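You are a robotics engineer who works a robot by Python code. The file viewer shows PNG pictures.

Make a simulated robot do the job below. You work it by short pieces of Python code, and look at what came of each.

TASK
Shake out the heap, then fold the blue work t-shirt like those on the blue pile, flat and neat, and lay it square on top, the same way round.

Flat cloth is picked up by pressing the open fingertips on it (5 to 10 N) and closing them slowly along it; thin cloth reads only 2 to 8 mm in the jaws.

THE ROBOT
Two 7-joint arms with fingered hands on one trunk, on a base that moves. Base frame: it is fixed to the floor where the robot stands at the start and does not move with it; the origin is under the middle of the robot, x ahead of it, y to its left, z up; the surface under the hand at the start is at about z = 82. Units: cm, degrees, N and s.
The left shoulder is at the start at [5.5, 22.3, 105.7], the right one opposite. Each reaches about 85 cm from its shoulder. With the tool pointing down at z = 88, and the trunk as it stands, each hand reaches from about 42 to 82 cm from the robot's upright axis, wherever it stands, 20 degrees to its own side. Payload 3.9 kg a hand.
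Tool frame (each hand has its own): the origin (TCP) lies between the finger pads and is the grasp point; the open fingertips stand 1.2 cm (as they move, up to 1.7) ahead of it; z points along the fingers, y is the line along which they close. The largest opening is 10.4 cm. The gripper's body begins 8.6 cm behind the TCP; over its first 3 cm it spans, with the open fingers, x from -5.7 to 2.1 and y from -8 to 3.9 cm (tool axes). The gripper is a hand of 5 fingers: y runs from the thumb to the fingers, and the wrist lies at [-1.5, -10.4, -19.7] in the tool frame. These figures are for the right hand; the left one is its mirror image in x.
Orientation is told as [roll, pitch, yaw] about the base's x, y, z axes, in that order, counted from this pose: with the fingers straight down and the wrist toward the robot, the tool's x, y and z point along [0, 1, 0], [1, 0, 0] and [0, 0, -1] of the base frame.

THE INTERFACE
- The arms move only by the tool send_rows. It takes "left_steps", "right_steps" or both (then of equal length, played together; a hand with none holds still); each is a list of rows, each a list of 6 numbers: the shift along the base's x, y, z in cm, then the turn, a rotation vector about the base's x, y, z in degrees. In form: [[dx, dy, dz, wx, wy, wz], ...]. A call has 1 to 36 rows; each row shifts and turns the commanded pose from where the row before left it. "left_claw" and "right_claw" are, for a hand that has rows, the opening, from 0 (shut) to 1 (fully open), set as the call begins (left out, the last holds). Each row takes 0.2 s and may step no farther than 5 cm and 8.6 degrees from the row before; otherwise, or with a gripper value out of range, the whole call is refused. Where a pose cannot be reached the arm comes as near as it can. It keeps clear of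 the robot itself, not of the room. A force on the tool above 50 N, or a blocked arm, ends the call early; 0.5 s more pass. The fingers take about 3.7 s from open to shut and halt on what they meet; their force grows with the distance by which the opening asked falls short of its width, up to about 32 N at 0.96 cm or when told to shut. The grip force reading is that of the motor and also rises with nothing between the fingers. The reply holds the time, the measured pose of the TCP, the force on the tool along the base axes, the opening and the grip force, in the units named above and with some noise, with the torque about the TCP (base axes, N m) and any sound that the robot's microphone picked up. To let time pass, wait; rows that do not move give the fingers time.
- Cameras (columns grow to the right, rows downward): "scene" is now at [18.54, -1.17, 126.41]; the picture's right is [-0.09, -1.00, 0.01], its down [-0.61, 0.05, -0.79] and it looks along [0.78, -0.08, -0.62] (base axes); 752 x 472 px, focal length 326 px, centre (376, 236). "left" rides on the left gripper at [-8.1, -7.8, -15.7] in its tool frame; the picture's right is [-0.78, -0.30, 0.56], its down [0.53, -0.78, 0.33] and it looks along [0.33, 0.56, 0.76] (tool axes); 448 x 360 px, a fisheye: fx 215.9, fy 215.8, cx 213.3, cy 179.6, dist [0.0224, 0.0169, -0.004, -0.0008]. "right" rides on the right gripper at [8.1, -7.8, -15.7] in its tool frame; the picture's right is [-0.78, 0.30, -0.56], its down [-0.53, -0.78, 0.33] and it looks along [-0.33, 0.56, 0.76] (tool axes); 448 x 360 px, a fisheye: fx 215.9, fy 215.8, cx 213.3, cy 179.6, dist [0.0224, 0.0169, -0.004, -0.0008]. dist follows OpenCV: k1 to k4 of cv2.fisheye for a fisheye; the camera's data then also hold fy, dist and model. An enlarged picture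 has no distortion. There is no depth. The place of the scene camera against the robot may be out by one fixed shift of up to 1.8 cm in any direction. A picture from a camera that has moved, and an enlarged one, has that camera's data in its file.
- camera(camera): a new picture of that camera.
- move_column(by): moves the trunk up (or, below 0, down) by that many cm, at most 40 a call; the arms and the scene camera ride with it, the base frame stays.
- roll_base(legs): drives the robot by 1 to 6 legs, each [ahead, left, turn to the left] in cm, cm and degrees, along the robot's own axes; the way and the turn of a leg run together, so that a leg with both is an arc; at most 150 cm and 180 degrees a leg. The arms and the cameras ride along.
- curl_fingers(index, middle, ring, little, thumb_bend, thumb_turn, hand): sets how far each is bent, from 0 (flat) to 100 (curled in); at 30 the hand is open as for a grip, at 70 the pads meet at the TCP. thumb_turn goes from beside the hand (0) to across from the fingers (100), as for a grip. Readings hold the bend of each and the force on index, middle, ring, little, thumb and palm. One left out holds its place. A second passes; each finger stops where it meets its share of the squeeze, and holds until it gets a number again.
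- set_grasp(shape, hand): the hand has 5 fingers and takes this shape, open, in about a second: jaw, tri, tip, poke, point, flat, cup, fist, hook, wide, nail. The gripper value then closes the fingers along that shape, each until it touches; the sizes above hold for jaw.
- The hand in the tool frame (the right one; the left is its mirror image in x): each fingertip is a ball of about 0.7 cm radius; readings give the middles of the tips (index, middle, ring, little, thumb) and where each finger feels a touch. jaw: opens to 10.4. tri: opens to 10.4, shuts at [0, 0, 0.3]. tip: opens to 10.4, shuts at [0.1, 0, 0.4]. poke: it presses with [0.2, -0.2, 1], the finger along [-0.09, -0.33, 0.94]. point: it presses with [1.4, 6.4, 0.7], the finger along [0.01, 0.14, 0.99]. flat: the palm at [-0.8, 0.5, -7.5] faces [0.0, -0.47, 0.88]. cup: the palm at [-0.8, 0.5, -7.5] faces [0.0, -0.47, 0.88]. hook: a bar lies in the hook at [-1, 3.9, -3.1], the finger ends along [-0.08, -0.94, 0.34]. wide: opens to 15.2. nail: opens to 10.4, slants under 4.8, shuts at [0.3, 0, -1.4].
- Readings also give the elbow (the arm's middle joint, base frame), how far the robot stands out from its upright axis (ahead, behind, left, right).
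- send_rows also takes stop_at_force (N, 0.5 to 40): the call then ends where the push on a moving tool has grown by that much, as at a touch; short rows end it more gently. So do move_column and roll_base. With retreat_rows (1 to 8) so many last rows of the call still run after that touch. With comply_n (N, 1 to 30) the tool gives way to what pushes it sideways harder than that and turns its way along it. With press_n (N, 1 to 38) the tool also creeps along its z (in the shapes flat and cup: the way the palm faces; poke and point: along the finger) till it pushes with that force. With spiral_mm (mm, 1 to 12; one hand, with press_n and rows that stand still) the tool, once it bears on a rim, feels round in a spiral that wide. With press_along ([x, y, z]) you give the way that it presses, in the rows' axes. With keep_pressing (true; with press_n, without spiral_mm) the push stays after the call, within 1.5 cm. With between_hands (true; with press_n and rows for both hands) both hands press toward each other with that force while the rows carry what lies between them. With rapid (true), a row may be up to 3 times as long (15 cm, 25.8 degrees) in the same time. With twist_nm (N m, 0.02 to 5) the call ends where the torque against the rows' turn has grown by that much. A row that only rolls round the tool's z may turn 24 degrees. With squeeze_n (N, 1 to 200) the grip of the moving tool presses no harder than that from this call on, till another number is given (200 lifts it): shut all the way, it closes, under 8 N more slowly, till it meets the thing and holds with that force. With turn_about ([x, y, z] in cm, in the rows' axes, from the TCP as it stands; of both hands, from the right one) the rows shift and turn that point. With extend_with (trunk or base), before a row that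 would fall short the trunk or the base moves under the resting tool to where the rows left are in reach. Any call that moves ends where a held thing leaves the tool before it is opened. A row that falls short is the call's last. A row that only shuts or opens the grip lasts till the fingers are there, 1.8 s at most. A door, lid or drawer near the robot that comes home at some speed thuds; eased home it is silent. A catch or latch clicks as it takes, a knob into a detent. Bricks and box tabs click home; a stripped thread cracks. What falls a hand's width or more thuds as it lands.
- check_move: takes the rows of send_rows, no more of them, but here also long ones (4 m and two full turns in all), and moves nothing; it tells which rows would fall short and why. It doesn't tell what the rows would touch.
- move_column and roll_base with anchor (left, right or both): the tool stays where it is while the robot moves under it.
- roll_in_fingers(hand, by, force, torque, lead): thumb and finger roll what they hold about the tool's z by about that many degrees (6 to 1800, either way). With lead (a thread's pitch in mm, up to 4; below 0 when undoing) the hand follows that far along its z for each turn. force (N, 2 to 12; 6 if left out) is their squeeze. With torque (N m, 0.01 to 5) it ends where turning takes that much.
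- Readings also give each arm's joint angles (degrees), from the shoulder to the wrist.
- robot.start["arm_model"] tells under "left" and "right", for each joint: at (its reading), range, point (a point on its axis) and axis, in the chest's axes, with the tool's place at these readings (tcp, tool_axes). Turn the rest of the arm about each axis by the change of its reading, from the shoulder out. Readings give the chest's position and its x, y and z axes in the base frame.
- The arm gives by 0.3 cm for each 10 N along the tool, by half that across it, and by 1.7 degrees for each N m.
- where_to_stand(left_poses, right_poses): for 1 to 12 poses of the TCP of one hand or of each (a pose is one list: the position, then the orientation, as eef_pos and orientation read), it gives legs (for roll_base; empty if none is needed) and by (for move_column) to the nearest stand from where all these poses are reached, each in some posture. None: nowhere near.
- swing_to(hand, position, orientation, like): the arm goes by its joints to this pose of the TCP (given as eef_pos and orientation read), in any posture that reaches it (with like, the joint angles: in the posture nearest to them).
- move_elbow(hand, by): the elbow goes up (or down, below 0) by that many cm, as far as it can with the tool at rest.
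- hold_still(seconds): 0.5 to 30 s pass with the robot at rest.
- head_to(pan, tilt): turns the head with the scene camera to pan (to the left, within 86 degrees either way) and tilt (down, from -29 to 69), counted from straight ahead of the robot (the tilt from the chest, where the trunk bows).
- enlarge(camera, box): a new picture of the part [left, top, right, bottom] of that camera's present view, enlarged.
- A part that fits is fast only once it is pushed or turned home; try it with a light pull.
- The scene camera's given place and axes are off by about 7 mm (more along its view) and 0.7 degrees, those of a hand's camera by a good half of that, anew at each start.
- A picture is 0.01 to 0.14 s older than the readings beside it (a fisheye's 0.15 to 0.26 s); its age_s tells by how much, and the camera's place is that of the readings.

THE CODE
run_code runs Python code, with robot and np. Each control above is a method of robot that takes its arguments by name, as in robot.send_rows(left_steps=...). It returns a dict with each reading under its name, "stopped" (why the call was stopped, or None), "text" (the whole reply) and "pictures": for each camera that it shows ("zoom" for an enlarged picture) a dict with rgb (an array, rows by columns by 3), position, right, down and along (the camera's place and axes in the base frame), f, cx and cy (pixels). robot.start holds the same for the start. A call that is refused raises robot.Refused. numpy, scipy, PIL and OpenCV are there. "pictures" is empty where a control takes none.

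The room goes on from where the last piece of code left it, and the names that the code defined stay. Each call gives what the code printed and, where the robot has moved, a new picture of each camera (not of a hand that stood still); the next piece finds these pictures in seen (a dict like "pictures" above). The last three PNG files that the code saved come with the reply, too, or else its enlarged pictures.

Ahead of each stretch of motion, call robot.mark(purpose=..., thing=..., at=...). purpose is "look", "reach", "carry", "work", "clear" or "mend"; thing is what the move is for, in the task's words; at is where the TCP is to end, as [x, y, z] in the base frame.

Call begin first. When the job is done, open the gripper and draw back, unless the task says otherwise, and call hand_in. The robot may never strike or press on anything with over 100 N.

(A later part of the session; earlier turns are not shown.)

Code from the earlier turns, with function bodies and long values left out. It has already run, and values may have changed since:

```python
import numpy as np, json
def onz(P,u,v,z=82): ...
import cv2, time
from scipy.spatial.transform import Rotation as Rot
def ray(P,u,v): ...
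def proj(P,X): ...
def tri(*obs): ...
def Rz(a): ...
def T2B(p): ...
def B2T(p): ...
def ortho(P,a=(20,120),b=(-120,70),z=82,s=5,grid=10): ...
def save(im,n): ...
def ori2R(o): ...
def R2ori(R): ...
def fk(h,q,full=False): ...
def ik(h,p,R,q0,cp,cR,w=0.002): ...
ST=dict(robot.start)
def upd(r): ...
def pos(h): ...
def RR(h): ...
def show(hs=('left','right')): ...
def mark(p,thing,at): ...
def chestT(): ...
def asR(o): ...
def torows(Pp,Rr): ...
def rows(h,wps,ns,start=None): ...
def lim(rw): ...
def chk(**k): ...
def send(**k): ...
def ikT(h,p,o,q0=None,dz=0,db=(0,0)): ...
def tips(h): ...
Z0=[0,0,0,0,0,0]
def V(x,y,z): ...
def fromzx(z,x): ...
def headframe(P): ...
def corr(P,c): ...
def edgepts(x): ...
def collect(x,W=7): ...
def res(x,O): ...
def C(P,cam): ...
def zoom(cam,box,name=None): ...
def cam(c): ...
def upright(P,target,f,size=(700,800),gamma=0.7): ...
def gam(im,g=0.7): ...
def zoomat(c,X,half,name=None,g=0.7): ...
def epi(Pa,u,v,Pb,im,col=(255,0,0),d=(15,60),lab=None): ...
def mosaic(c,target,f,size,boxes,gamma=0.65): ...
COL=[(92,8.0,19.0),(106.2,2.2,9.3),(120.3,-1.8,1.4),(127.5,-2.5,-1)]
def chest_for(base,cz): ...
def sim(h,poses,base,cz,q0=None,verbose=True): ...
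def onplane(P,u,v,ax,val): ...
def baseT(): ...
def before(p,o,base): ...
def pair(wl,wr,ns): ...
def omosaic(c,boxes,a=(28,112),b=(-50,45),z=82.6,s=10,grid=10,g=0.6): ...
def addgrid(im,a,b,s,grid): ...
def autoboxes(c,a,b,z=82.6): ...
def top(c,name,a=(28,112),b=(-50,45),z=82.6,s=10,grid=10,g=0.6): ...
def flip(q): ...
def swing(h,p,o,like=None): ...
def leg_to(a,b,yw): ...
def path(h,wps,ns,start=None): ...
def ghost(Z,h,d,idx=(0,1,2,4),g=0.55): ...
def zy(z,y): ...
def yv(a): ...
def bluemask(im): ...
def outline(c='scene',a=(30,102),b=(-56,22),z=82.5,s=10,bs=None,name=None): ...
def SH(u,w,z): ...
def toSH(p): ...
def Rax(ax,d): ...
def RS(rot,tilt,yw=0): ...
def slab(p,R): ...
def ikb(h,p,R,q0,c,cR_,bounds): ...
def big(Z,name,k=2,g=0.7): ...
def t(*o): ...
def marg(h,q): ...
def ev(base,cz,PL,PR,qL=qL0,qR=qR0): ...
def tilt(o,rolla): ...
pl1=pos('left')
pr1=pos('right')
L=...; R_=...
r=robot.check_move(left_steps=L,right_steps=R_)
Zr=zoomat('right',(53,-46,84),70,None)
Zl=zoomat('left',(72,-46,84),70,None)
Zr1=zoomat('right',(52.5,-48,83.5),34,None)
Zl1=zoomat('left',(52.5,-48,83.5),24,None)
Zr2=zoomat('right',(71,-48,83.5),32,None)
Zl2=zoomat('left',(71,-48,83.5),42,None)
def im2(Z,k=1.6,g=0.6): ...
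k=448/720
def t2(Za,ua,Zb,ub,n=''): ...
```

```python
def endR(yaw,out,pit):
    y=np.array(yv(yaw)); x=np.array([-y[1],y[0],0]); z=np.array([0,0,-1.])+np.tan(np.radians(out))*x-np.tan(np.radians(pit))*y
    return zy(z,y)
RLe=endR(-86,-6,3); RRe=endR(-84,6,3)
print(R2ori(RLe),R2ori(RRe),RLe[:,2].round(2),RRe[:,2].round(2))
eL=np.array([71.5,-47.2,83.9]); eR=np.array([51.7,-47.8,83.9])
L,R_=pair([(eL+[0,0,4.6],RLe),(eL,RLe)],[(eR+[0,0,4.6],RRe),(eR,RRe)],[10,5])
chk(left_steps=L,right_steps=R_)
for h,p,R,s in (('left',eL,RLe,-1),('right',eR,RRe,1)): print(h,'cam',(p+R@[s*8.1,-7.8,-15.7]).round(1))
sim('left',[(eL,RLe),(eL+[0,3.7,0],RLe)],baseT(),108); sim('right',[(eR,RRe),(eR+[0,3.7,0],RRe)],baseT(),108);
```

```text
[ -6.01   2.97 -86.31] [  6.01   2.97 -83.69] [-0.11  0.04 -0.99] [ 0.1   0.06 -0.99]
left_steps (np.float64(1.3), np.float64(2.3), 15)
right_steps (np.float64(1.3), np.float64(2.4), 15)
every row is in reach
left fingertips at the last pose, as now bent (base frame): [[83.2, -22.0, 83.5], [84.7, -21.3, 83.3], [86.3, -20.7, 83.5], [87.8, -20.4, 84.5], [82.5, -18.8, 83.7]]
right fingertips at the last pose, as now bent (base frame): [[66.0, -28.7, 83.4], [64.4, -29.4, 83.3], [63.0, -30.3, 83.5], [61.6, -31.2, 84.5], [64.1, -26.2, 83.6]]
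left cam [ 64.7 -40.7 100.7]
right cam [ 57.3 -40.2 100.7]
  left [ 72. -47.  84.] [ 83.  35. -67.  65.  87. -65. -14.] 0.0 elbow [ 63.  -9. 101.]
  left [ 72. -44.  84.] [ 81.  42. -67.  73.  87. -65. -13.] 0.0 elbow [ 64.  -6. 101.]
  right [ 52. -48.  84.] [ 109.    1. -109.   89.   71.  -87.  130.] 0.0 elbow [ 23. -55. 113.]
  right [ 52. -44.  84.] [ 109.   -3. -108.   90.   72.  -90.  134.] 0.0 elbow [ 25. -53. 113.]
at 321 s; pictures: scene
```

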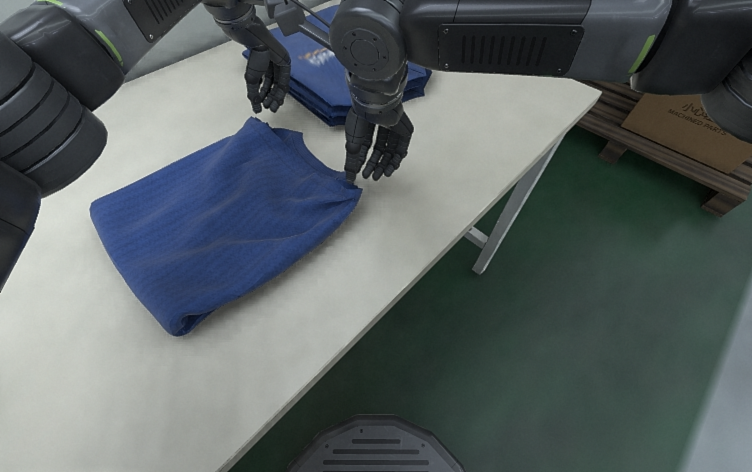

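```python
RLe=endR(-89,-7,3); RRe=endR(-83,7,3)
L,R_=pair([(eL+[0,0,4.4],RLe)],[(eR+[0,0,4.4],RRe)],[11])
mark('reach','blue work t-shirt (shoulders and hem together)',eR)
send(left_steps=L,right_steps=R_,left_claw=0.7,right_claw=0.7); show()
for h in ('left','right'): print(h,np.array([B2T(x) for x in tips(h)]).round(1).tolist())
Zr=zoomat('right',eR,70,None); Zl=zoomat('left',eL,70,None)
gr=ghost(Zr,'right',[0,0,-5.0]); gl=ghost(Zl,'left',[0,0,-5.0])
save(cv2.resize(np.array(gr),(896,896),interpolation=cv2.INTER_CUBIC),'z2.png'); save(cv2.resize(np.array(gl),(896,896),interpolation=cv2.INTER_CUBIC),'z3.png')
```

```text
left T [ 71.5 -47.2  88.3] ori [ -7.   3. -89.] gap 7.36 grip 0.1 F [0.5, 0.1, -0.1] ff [0.0, 0.1, 0.0, 0.1, 0.0, 0.1] q [87, 33, -65, 60, 89, -71, -18]
right T [ 51.8 -47.8  88.4] ori [  7.   3. -83.] gap 7.51 grip 0.2 F [0.3, 0.7, -0.2] ff [0.0, 0.0, 0.1, 0.0, 0.0, 0.0] q [113, 2, -106, 89, 74, -88, 127]
base T [ 12.3 -13.5] -46.3 chest [ 12.9 -14.1 108. ] bow 7.9 trunk [-19.7, 19.4] out [73.0, 42.0, 46.0, 28.0] t 324.1
left [[70.9, -51.5, 87.8], [72.5, -51.5, 87.6], [74.4, -51.5, 87.8], [75.9, -51.5, 88.8], [71.4, -42.7, 88.2]]
right [[53.0, -52.1, 87.9], [51.2, -52.2, 87.5], [49.6, -52.5, 87.8], [47.9, -52.8, 89.0], [51.3, -43.5, 88.3]]
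at 324 s; pictures: scene, right, left, z2.png, z3.png
```

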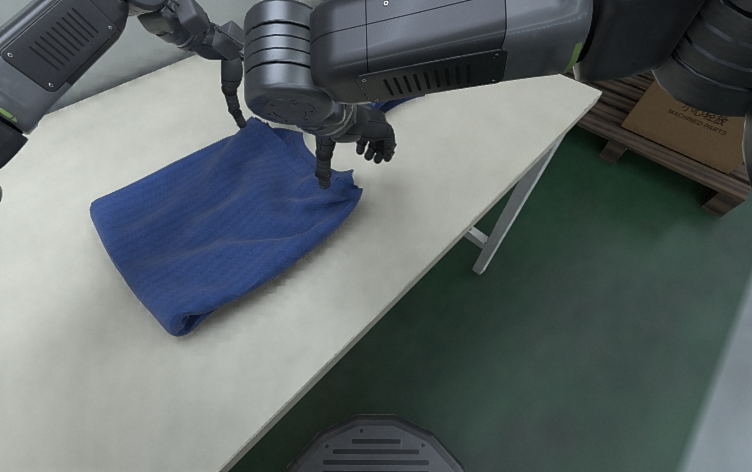

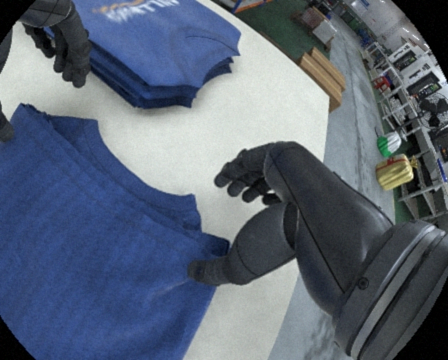

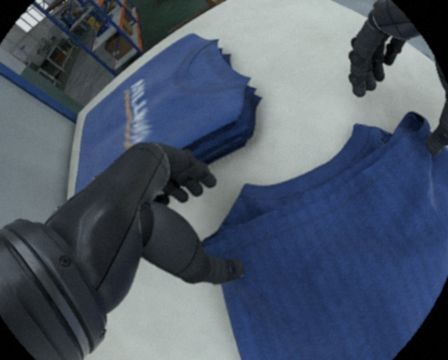

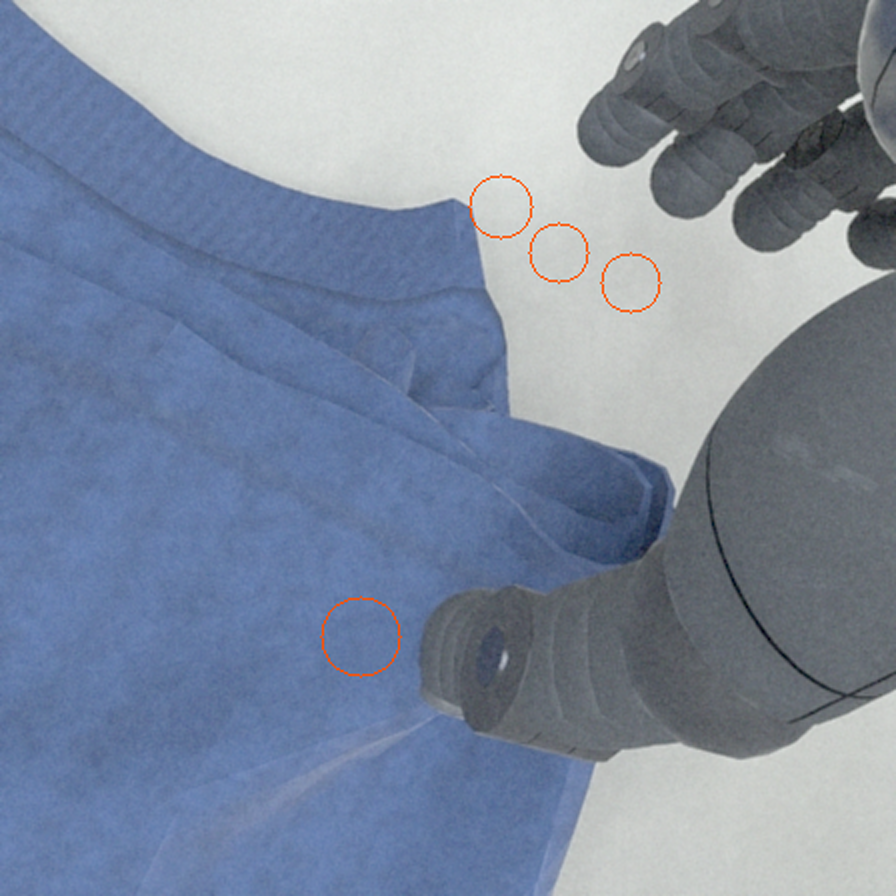

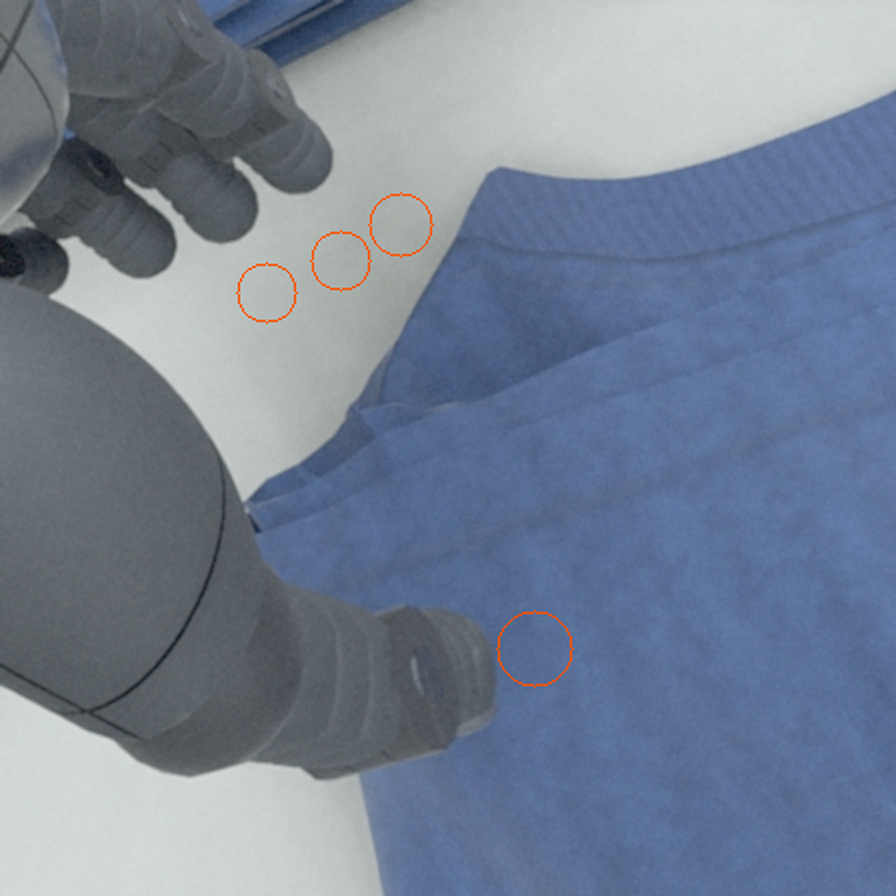

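```python
eL=np.array([71.2,-47.4,83.85]); eR=np.array([51.9,-48.05,83.95])
L,R_=pair([(eL,RLe)],[(eR,RRe)],[6])
mark('reach','blue work t-shirt (shoulders and hem together)',eR)
send(left_steps=L,right_steps=R_)
send(left_steps=[Z0]*5,right_steps=[Z0]*5,press_n=4); show()
for h in ('left','right'): print(h,np.array([B2T(x) for x in tips(h)]).round(1).tolist())
Zr=zoomat('right',eR,70,None); big(Zr,'z2.png'); Zl=zoomat('left',eL,70,None); big(Zl,'z3.png')
```

```text
left T [ 71.1 -47.3  83.7] ori [ -7.   3. -90.] gap 7.22 grip 0.0 F [0.4, -0.1, 3.6] ff [0.0, 0.0, 0.0, 0.1, 0.0, 0.0] q [82, 32, -65, 59, 88, -68, -20]
right T [ 51.9 -48.   83.7] ori [  7.   3. -83.] gap 7.36 grip 0.0 F [0.6, 0.9, 4.3] ff [0.0, 0.2, 0.0, 0.0, 0.0, 0.0] q [109, 1, -110, 89, 70, -84, 130]
base T [ 12.3 -13.5] -46.3 chest [ 12.9 -14.1 108. ] bow 7.9 trunk [-19.7, 19.4] out [73.0, 42.0, 46.0, 28.0] t 327.3
left [[70.5, -51.6, 83.1], [72.1, -51.7, 82.9], [74.0, -51.7, 83.2], [75.5, -51.8, 84.2], [71.1, -42.8, 83.6]]
right [[53.1, -52.3, 83.2], [51.3, -52.4, 82.8], [49.7, -52.7, 83.0], [48.0, -53.0, 84.3], [51.3, -43.5, 83.6]]
at 327 s; pictures: scene, right, left, z2.png, z3.png
```

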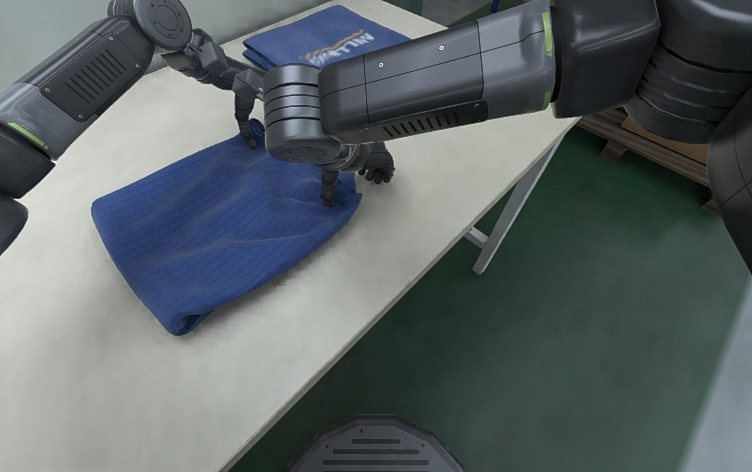

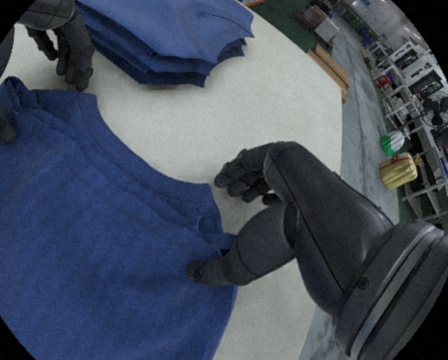

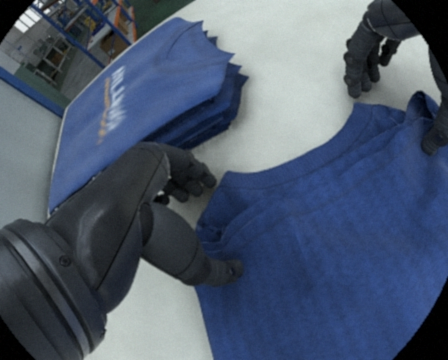

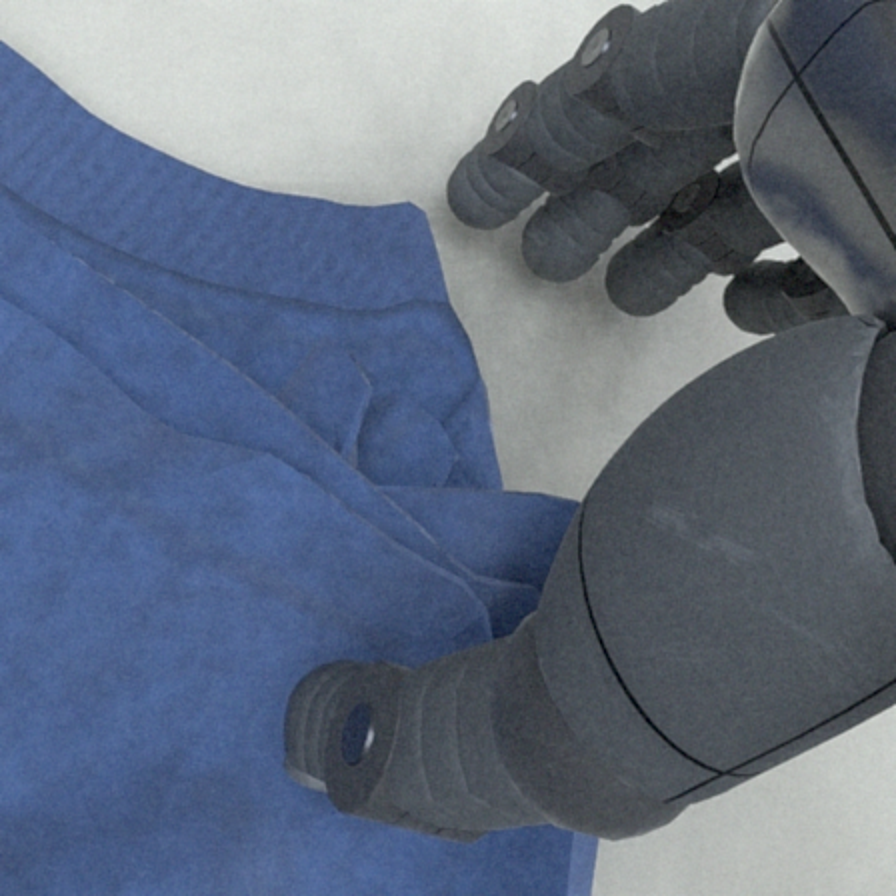

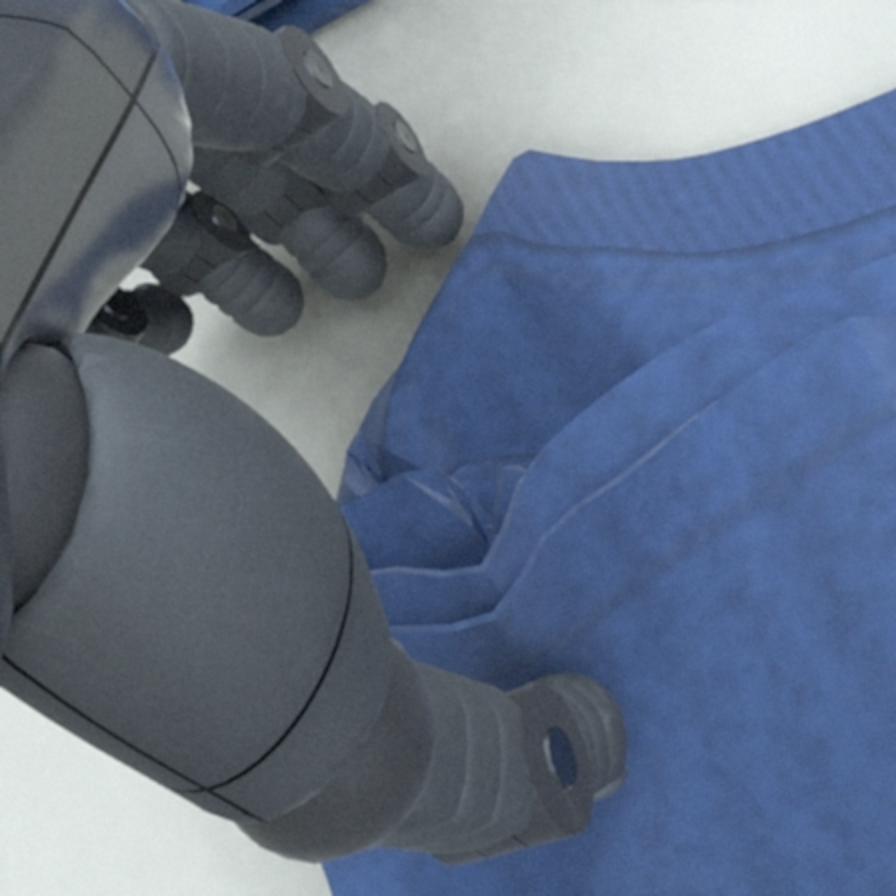

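```python
def slide(h,d,n,m=2):
    y=RR(h)[:,1].copy(); y[2]=0; y/=np.linalg.norm(y); s=T2B(-y*d/n)
    return [[float(s[0]),float(s[1]),0,0,0,0]]*n+[Z0]*m
mark('work','blue work t-shirt (pinch shoulders and hem)',eR+[-0.4,3.3,-0.3])
send(left_steps=slide('left',1.75,7,1),right_steps=slide('right',1.75,7,1),left_claw=0.32,right_claw=0.32,press_n=3); show()
for h in ('left','right'): print(h,np.array([B2T(x) for x in tips(h)]).round(1).tolist())
Zr=zoomat('right',pos('right'),70,None); big(Zr,'z2.png'); Zl=zoomat('left',pos('left'),70,None); big(Zl,'z3.png')
Zs=zoomat('scene',(52,-47,84),40,'z1.png')
```

```text
left T [ 71.2 -45.6  83.8] ori [ -7.   3. -90.] gap 2.04 grip 1.2 F [0.5, -1.2, 3.1] ff [0.0, 0.0, 0.0, 0.1, 0.0, 0.0] q [81, 36, -64, 64, 88, -68, -19]
right T [ 51.7 -46.4  83.9] ori [  7.   3. -83.] gap 2.0 grip 1.3 F [0.8, -0.3, 3.5] ff [0.0, 0.1, 0.0, 0.0, 0.0, 0.0] q [109, 0, -110, 90, 70, -86, 132]
base T [ 12.3 -13.5] -46.4 chest [ 12.9 -14.1 108. ] bow 7.9 trunk [-19.7, 19.4] out [71.0, 42.0, 48.0, 28.0] t 329.5
left [[70.5, -47.0, 83.4], [72.2, -47.1, 83.3], [74.0, -46.6, 83.4], [75.6, -46.8, 84.3], [71.0, -43.8, 83.7]]
right [[52.5, -47.7, 83.5], [50.8, -48.0, 83.3], [49.0, -47.6, 83.5], [47.4, -48.0, 84.4], [51.6, -44.7, 83.7]]
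at 330 s; pictures: scene, right, left, z2.png, z3.png, z1.png
```

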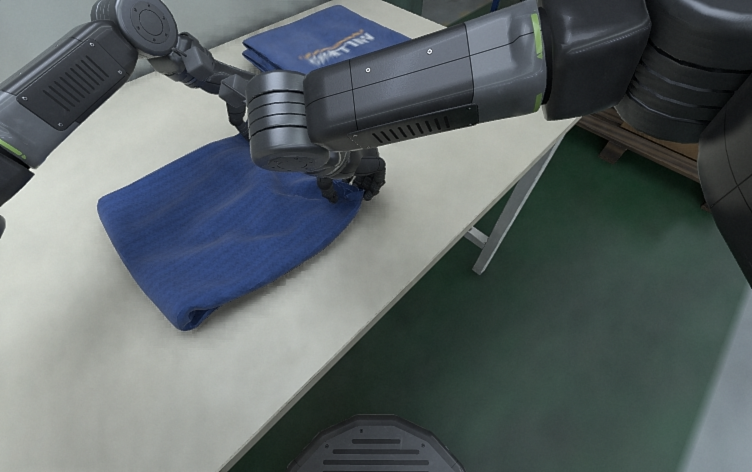

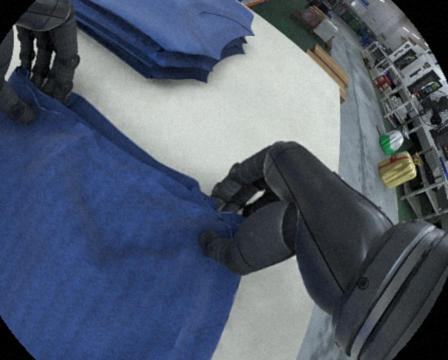

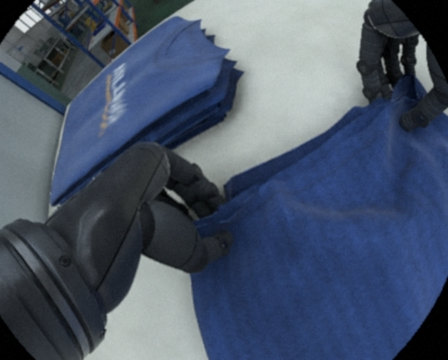

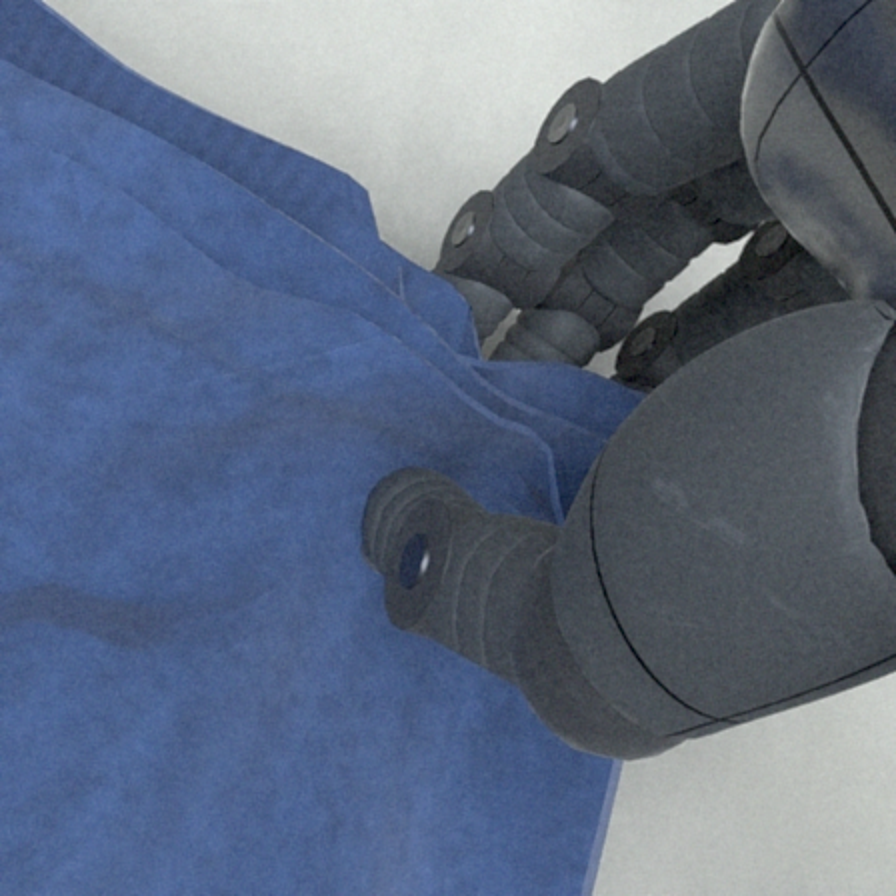

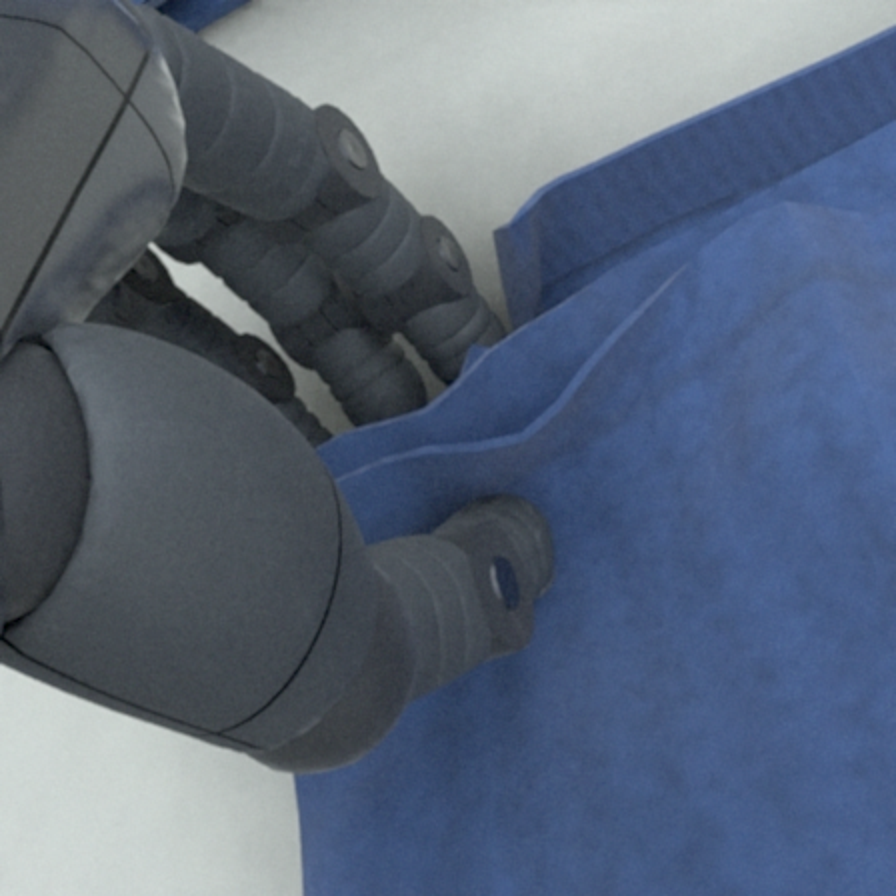

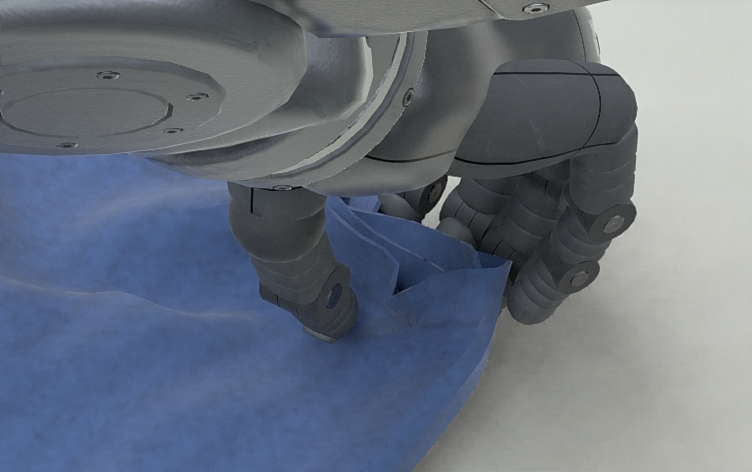

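```python
send(left_steps=slide('left',0.5,3,3),right_steps=slide('right',0.5,3,3),left_claw=0,right_claw=0,press_n=5); show()
for h in ('left','right'): print(h,np.array([B2T(x) for x in tips(h)]).round(1).tolist())
Zr=zoomat('right',pos('right'),70,None); big(Zr,'z2.png'); Zl=zoomat('left',pos('left'),70,None); big(Zl,'z3.png')
Za=zoomat('right',pos('left')+[-2,0,1],40,None); Zb=zoomat('left',pos('right')+[2,0,1],40,None)
save(np.hstack([im2(Za),im2(Zb)]),'z1.png')
```

```text
left T [ 71.1 -45.1  83.9] ori [ -7.   3. -90.] gap 0.67 grip 15.1 F [0.3, -1.5, 5.4] ff [0.0, 0.1, 0.0, 0.1, 0.1, 0.0] q [81, 37, -64, 65, 88, -68, -19]
right T [ 51.6 -45.9  83.8] ori [  7.   3. -83.] gap 0.48 grip 15.2 F [0.3, -0.6, 6.4] ff [0.1, 0.1, 0.0, 0.1, 0.1, 0.0] q [109, -1, -110, 90, 70, -87, 132]
base T [ 12.3 -13.5] -46.4 chest [ 12.8 -14.1 108. ] bow 7.9 trunk [-19.7, 19.4] out [71.0, 42.0, 48.0, 28.0] t 331.4
left [[70.5, -45.9, 83.5], [72.3, -46.1, 83.3], [73.9, -45.5, 83.4], [75.6, -45.5, 84.5], [71.0, -43.9, 83.8]]
right [[52.4, -46.5, 83.5], [50.6, -46.8, 83.3], [48.9, -46.5, 83.4], [47.4, -46.9, 84.4], [51.6, -44.9, 83.7]]
at 332 s; pictures: scene, right, left, z2.png, z3.png, z1.png
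```

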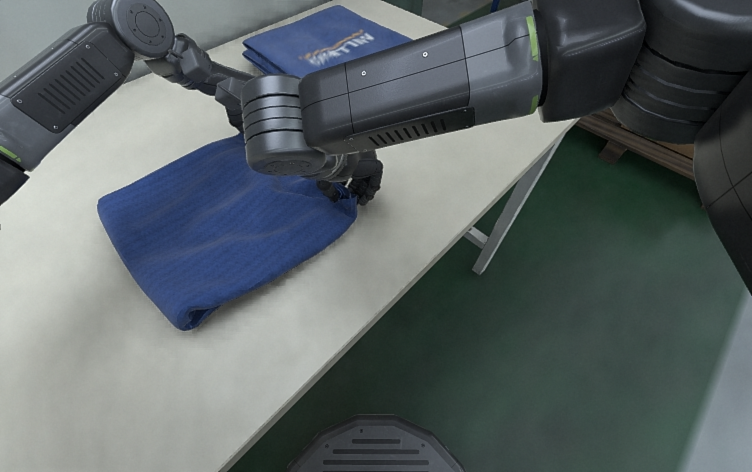

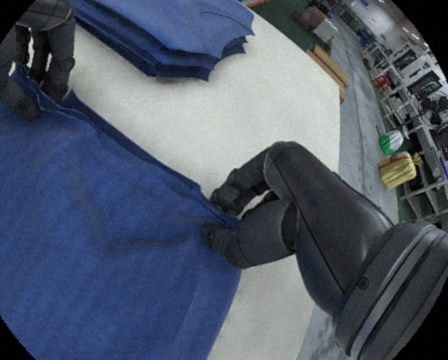

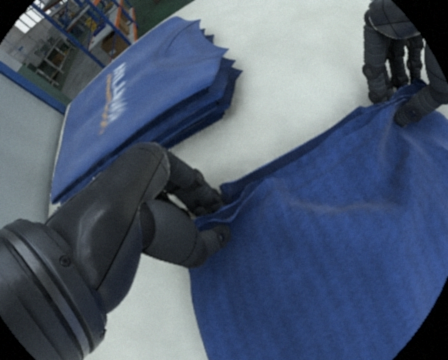

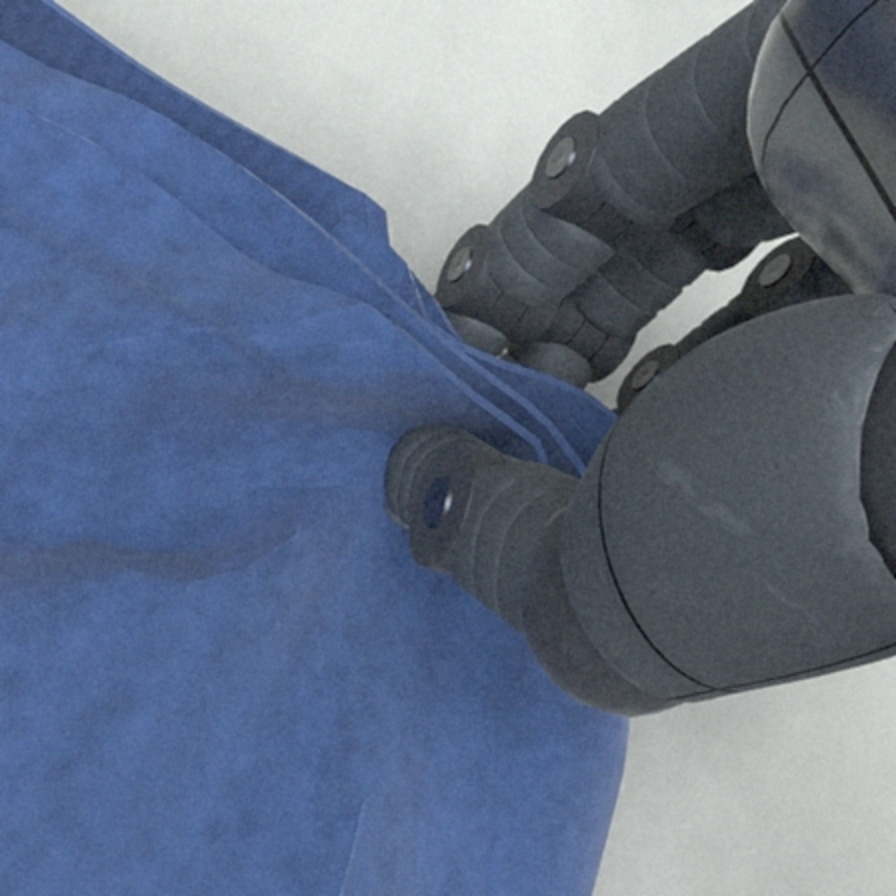

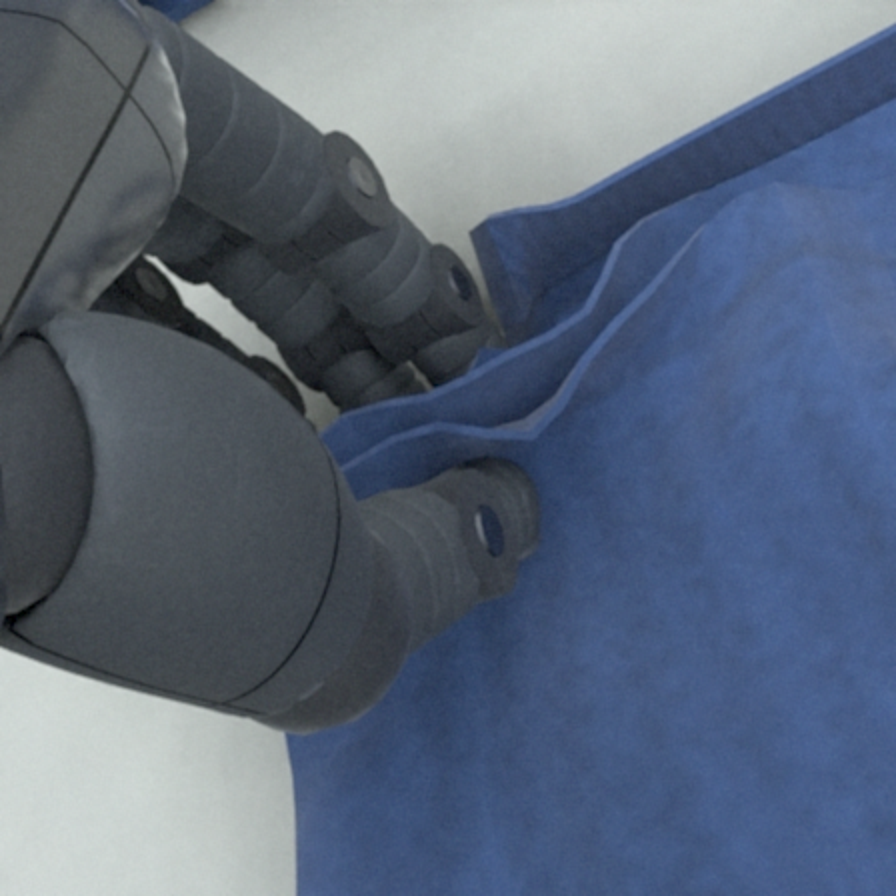

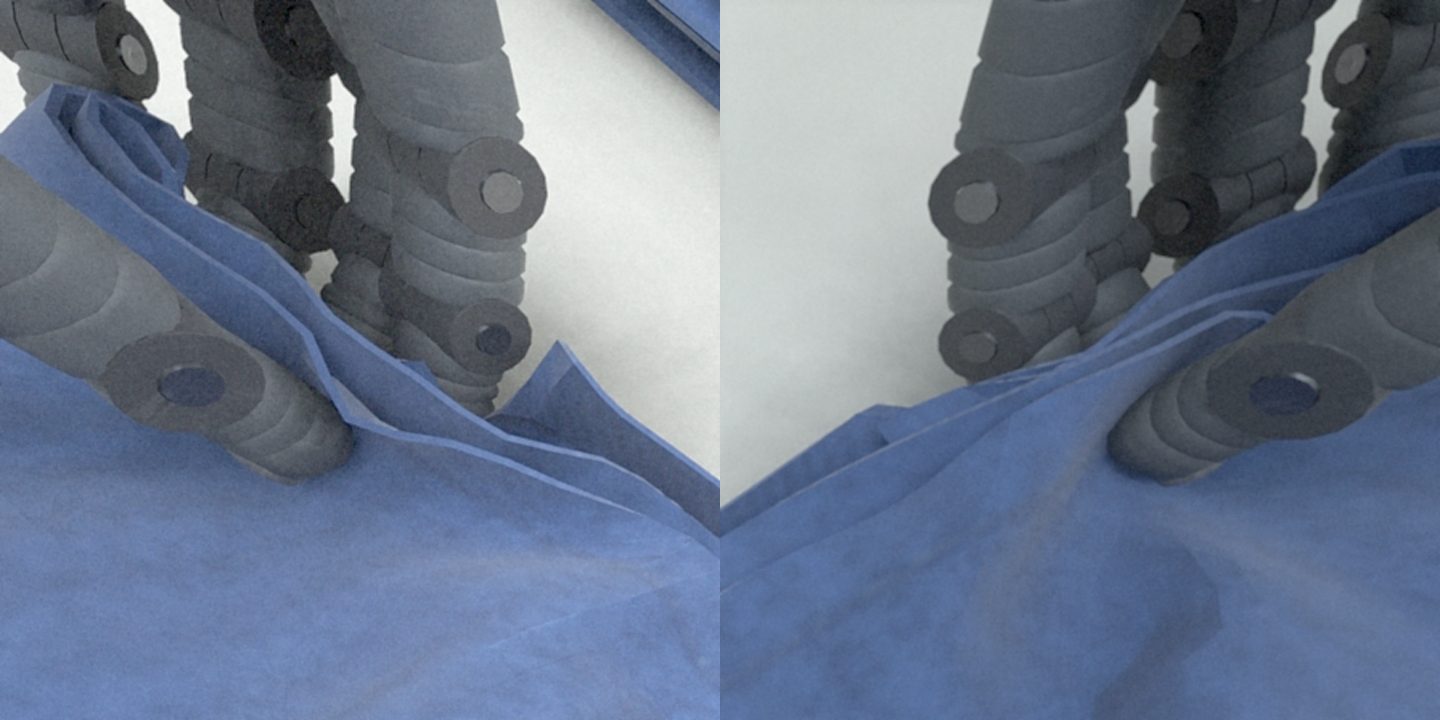

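```python
pl2=pos('left'); pr2=pos('right')
mark('carry','blue work t-shirt',pr2+[0,0.5,7])
L,R_=pair([(pl2+[0,0.5,7],None)],[(pr2+[0,0.5,7],None)],[7])
send(left_steps=L,right_steps=R_); show()
Zr=zoomat('right',pos('right')+[5,0,0],90,None); big(Zr,'z2.png'); Zl=zoomat('left',pos('left')+[-5,0,0],90,None); big(Zl,'z3.png')
Zs=zoomat('scene',(55,-42,87),60,'z1.png')
```

```text
left T [ 71.1 -44.4  90.5] ori [ -7.   3. -90.] gap 0.44 grip 14.8 F [-0.2, 0.2, -0.1] ff [0.0, 0.0, 0.0, 0.0, 0.1, 0.1] q [86, 38, -62, 67, 89, -75, -16]
right T [ 51.6 -45.2  90.5] ori [  7.   3. -83.] gap 0.0 grip 15.1 F [0.5, 0.9, -0.6] ff [0.0, 0.1, 0.1, 0.1, 0.1, 0.0] q [116, 0, -104, 91, 76, -91, 129]
base T [ 12.3 -13.5] -46.3 chest [ 13.  -14.1 108. ] bow 8.0 trunk [-19.7, 19.4] out [70.0, 42.0, 49.0, 28.0] t 334.0
at 334 s; pictures: scene, right, left, z2.png, z3.png, z1.png
```

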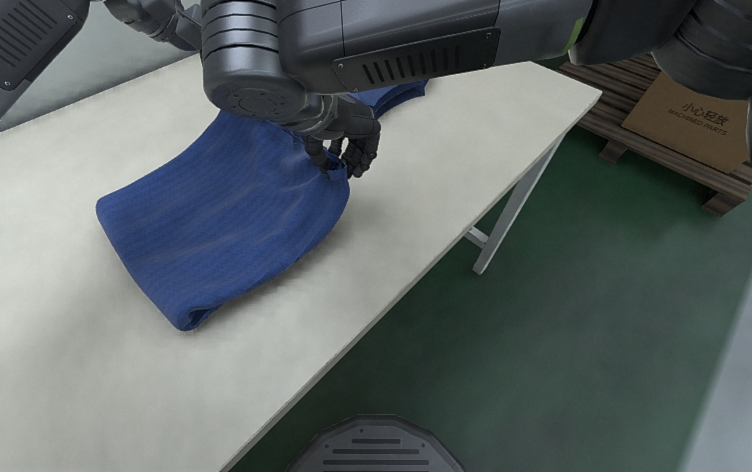

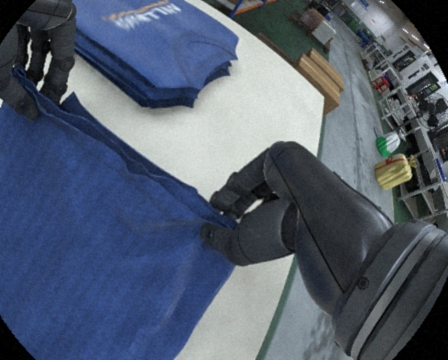

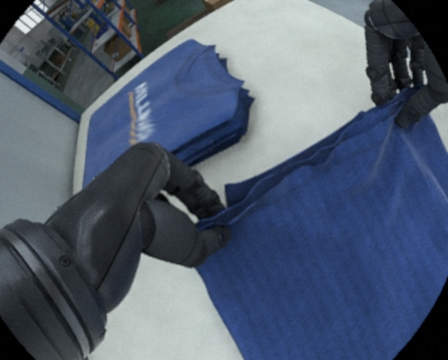

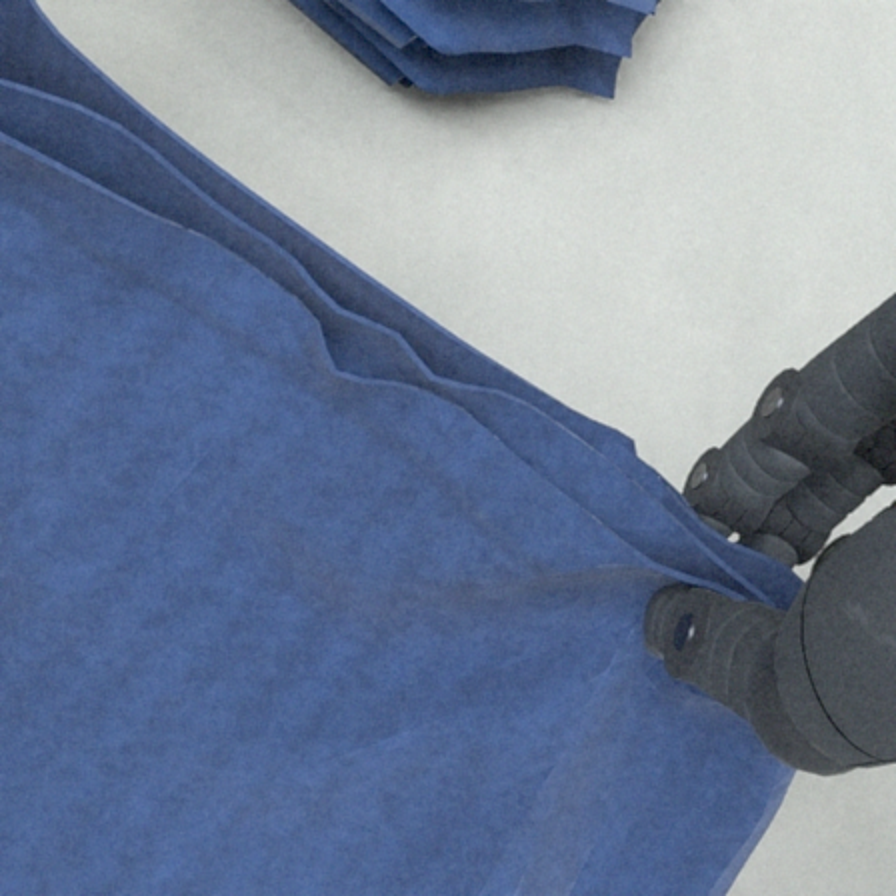

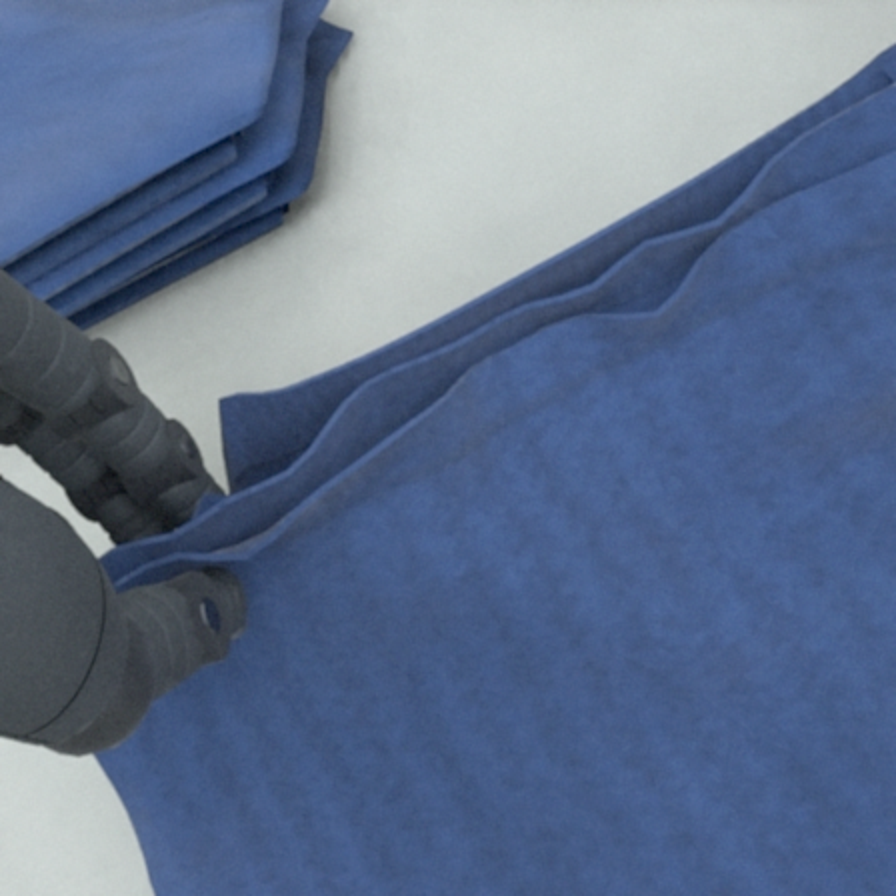

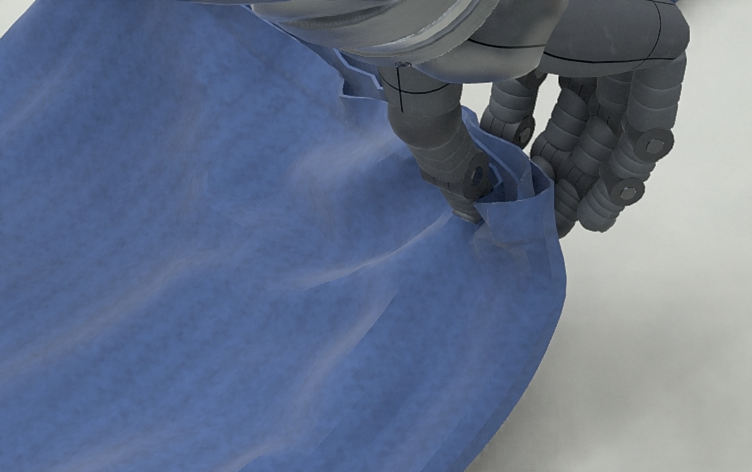

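```python
Zr=zoomat('right',pos('left')+[-3,-2,0],40,None); Zl=zoomat('left',pos('right')+[3,-2,0],40,None)
Zr2=zoomat('right',pos('right')+[2,-2,0],40,None); Zl2=zoomat('left',pos('left')+[-2,-2,0],40,None)
save(np.hstack([im2(Zr),im2(Zl2)]),'z1.png'); save(np.hstack([im2(Zr2),im2(Zl)]),'z2.png')
print(np.array(COL))
def Rz3(d): return Rot.from_euler('z',d,degrees=True).as_matrix()
def Ry3(d): return Rot.from_euler('y',d,degrees=True).as_matrix()
RL0=Rz3(90)@RR('left'); RR0=Rz3(90)@RR('right')
print(R2ori(RL0),R2ori(RR0))
qL=np.array(ST['left_joint angles']); qR=np.array(ST['right_joint angles'])
seq=[(72,123,25),(95,120,40),(86,114,42),(72,99,42),(65,90.4,42),(55,92,42)]
PLf=[((a,-61.7,z),Ry3(-p)@RL0) for a,z,p in seq]; PRf=[((a,-81.2,z),Ry3(-p)@RR0) for a,z,p in seq]
for ba in (10,14,18):
    for cz in (108,116,124):
        print(ba,cz,ev((ba,-71.4,0),cz,PLf,PRf,np.array([120,40,-80,100,85,-90,55.]),np.array([125,60,-110,115,75,-80,80.])))
```

```text
[[ 92.    8.   19. ]
 [106.2   2.2   9.3]
 [120.3  -1.8   1.4]
 [127.5  -2.5  -1. ]]
[-7.1  3.   0.3] [7.2 2.7 7.4]
10 108  | l 36(j6) X0.6:-7(j4) X7.7:-10(j4) X19.9:-10(j4) 22(j4) X2.6:9(j4) | r 33(j1) X0.9:-7(j4) 49(j2) 35(j4) 22(j4) X2.9:9(j4)
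10 116  | l 42(j6) X0.5:-7(j4) 46(j2) 41(j4) 33(j4) 14(j4) | r 43(j1) X0.8:-7(j4) 48(j2) 42(j4) 33(j4) 14(j4)
10 124  | l 47(j6) X0.9:-7(j4) 45(j2) 51(j4) 47(j4) 27(j4) | r 42(j3) X1.1:-7(j4) 45(j2) 51(j4) 46(j4) 27(j4)
14 108  | l 32(j6) 27(j4) 52(j2) 26(j4) 15(j4) X5.4:3(j6) | r 30(j1) 25(j4) 52(j1) 26(j4) 14(j4) X6.1:9(j4)
14 116  | l 38(j6) 29(j4) 52(j2) 33(j4) 26(j4) 9(j4) | r 40(j1) 27(j4) 53(j3) 33(j4) 26(j4) X0.5:9(j4)
14 124  | l 43(j6) 27(j4) 51(j2) 42(j4) 39(j4) 22(j4) | r 42(j3) 26(j4) 52(j2) 42(j4) 39(j4) 21(j4)
18 108  | l 28(j6) 42(j2) 51(j6) 18(j4) X0.4:9(j4) X7.4:3(j6) | r 27(j1) 43(j2) 48(j1) 18(j4) X0.6:9(j4) X8.4:3(j6)
18 116  | l 33(j6) 43(j2) 55(j4) 25(j4) 19(j4) X2.4:6(j6) | r 38(j1) 43(j3) 48(j3) 24(j4) 19(j4) X2.9:9(j4)
18 124  | l 38(j4) 43(j2) 55(j2) 34(j4) 33(j4) 17(j4) | r 38(j4) 40(j3) 46(j3) 34(j4) 32(j4) 16(j4)
at 334 s; pictures: z1.png, z2.png
```

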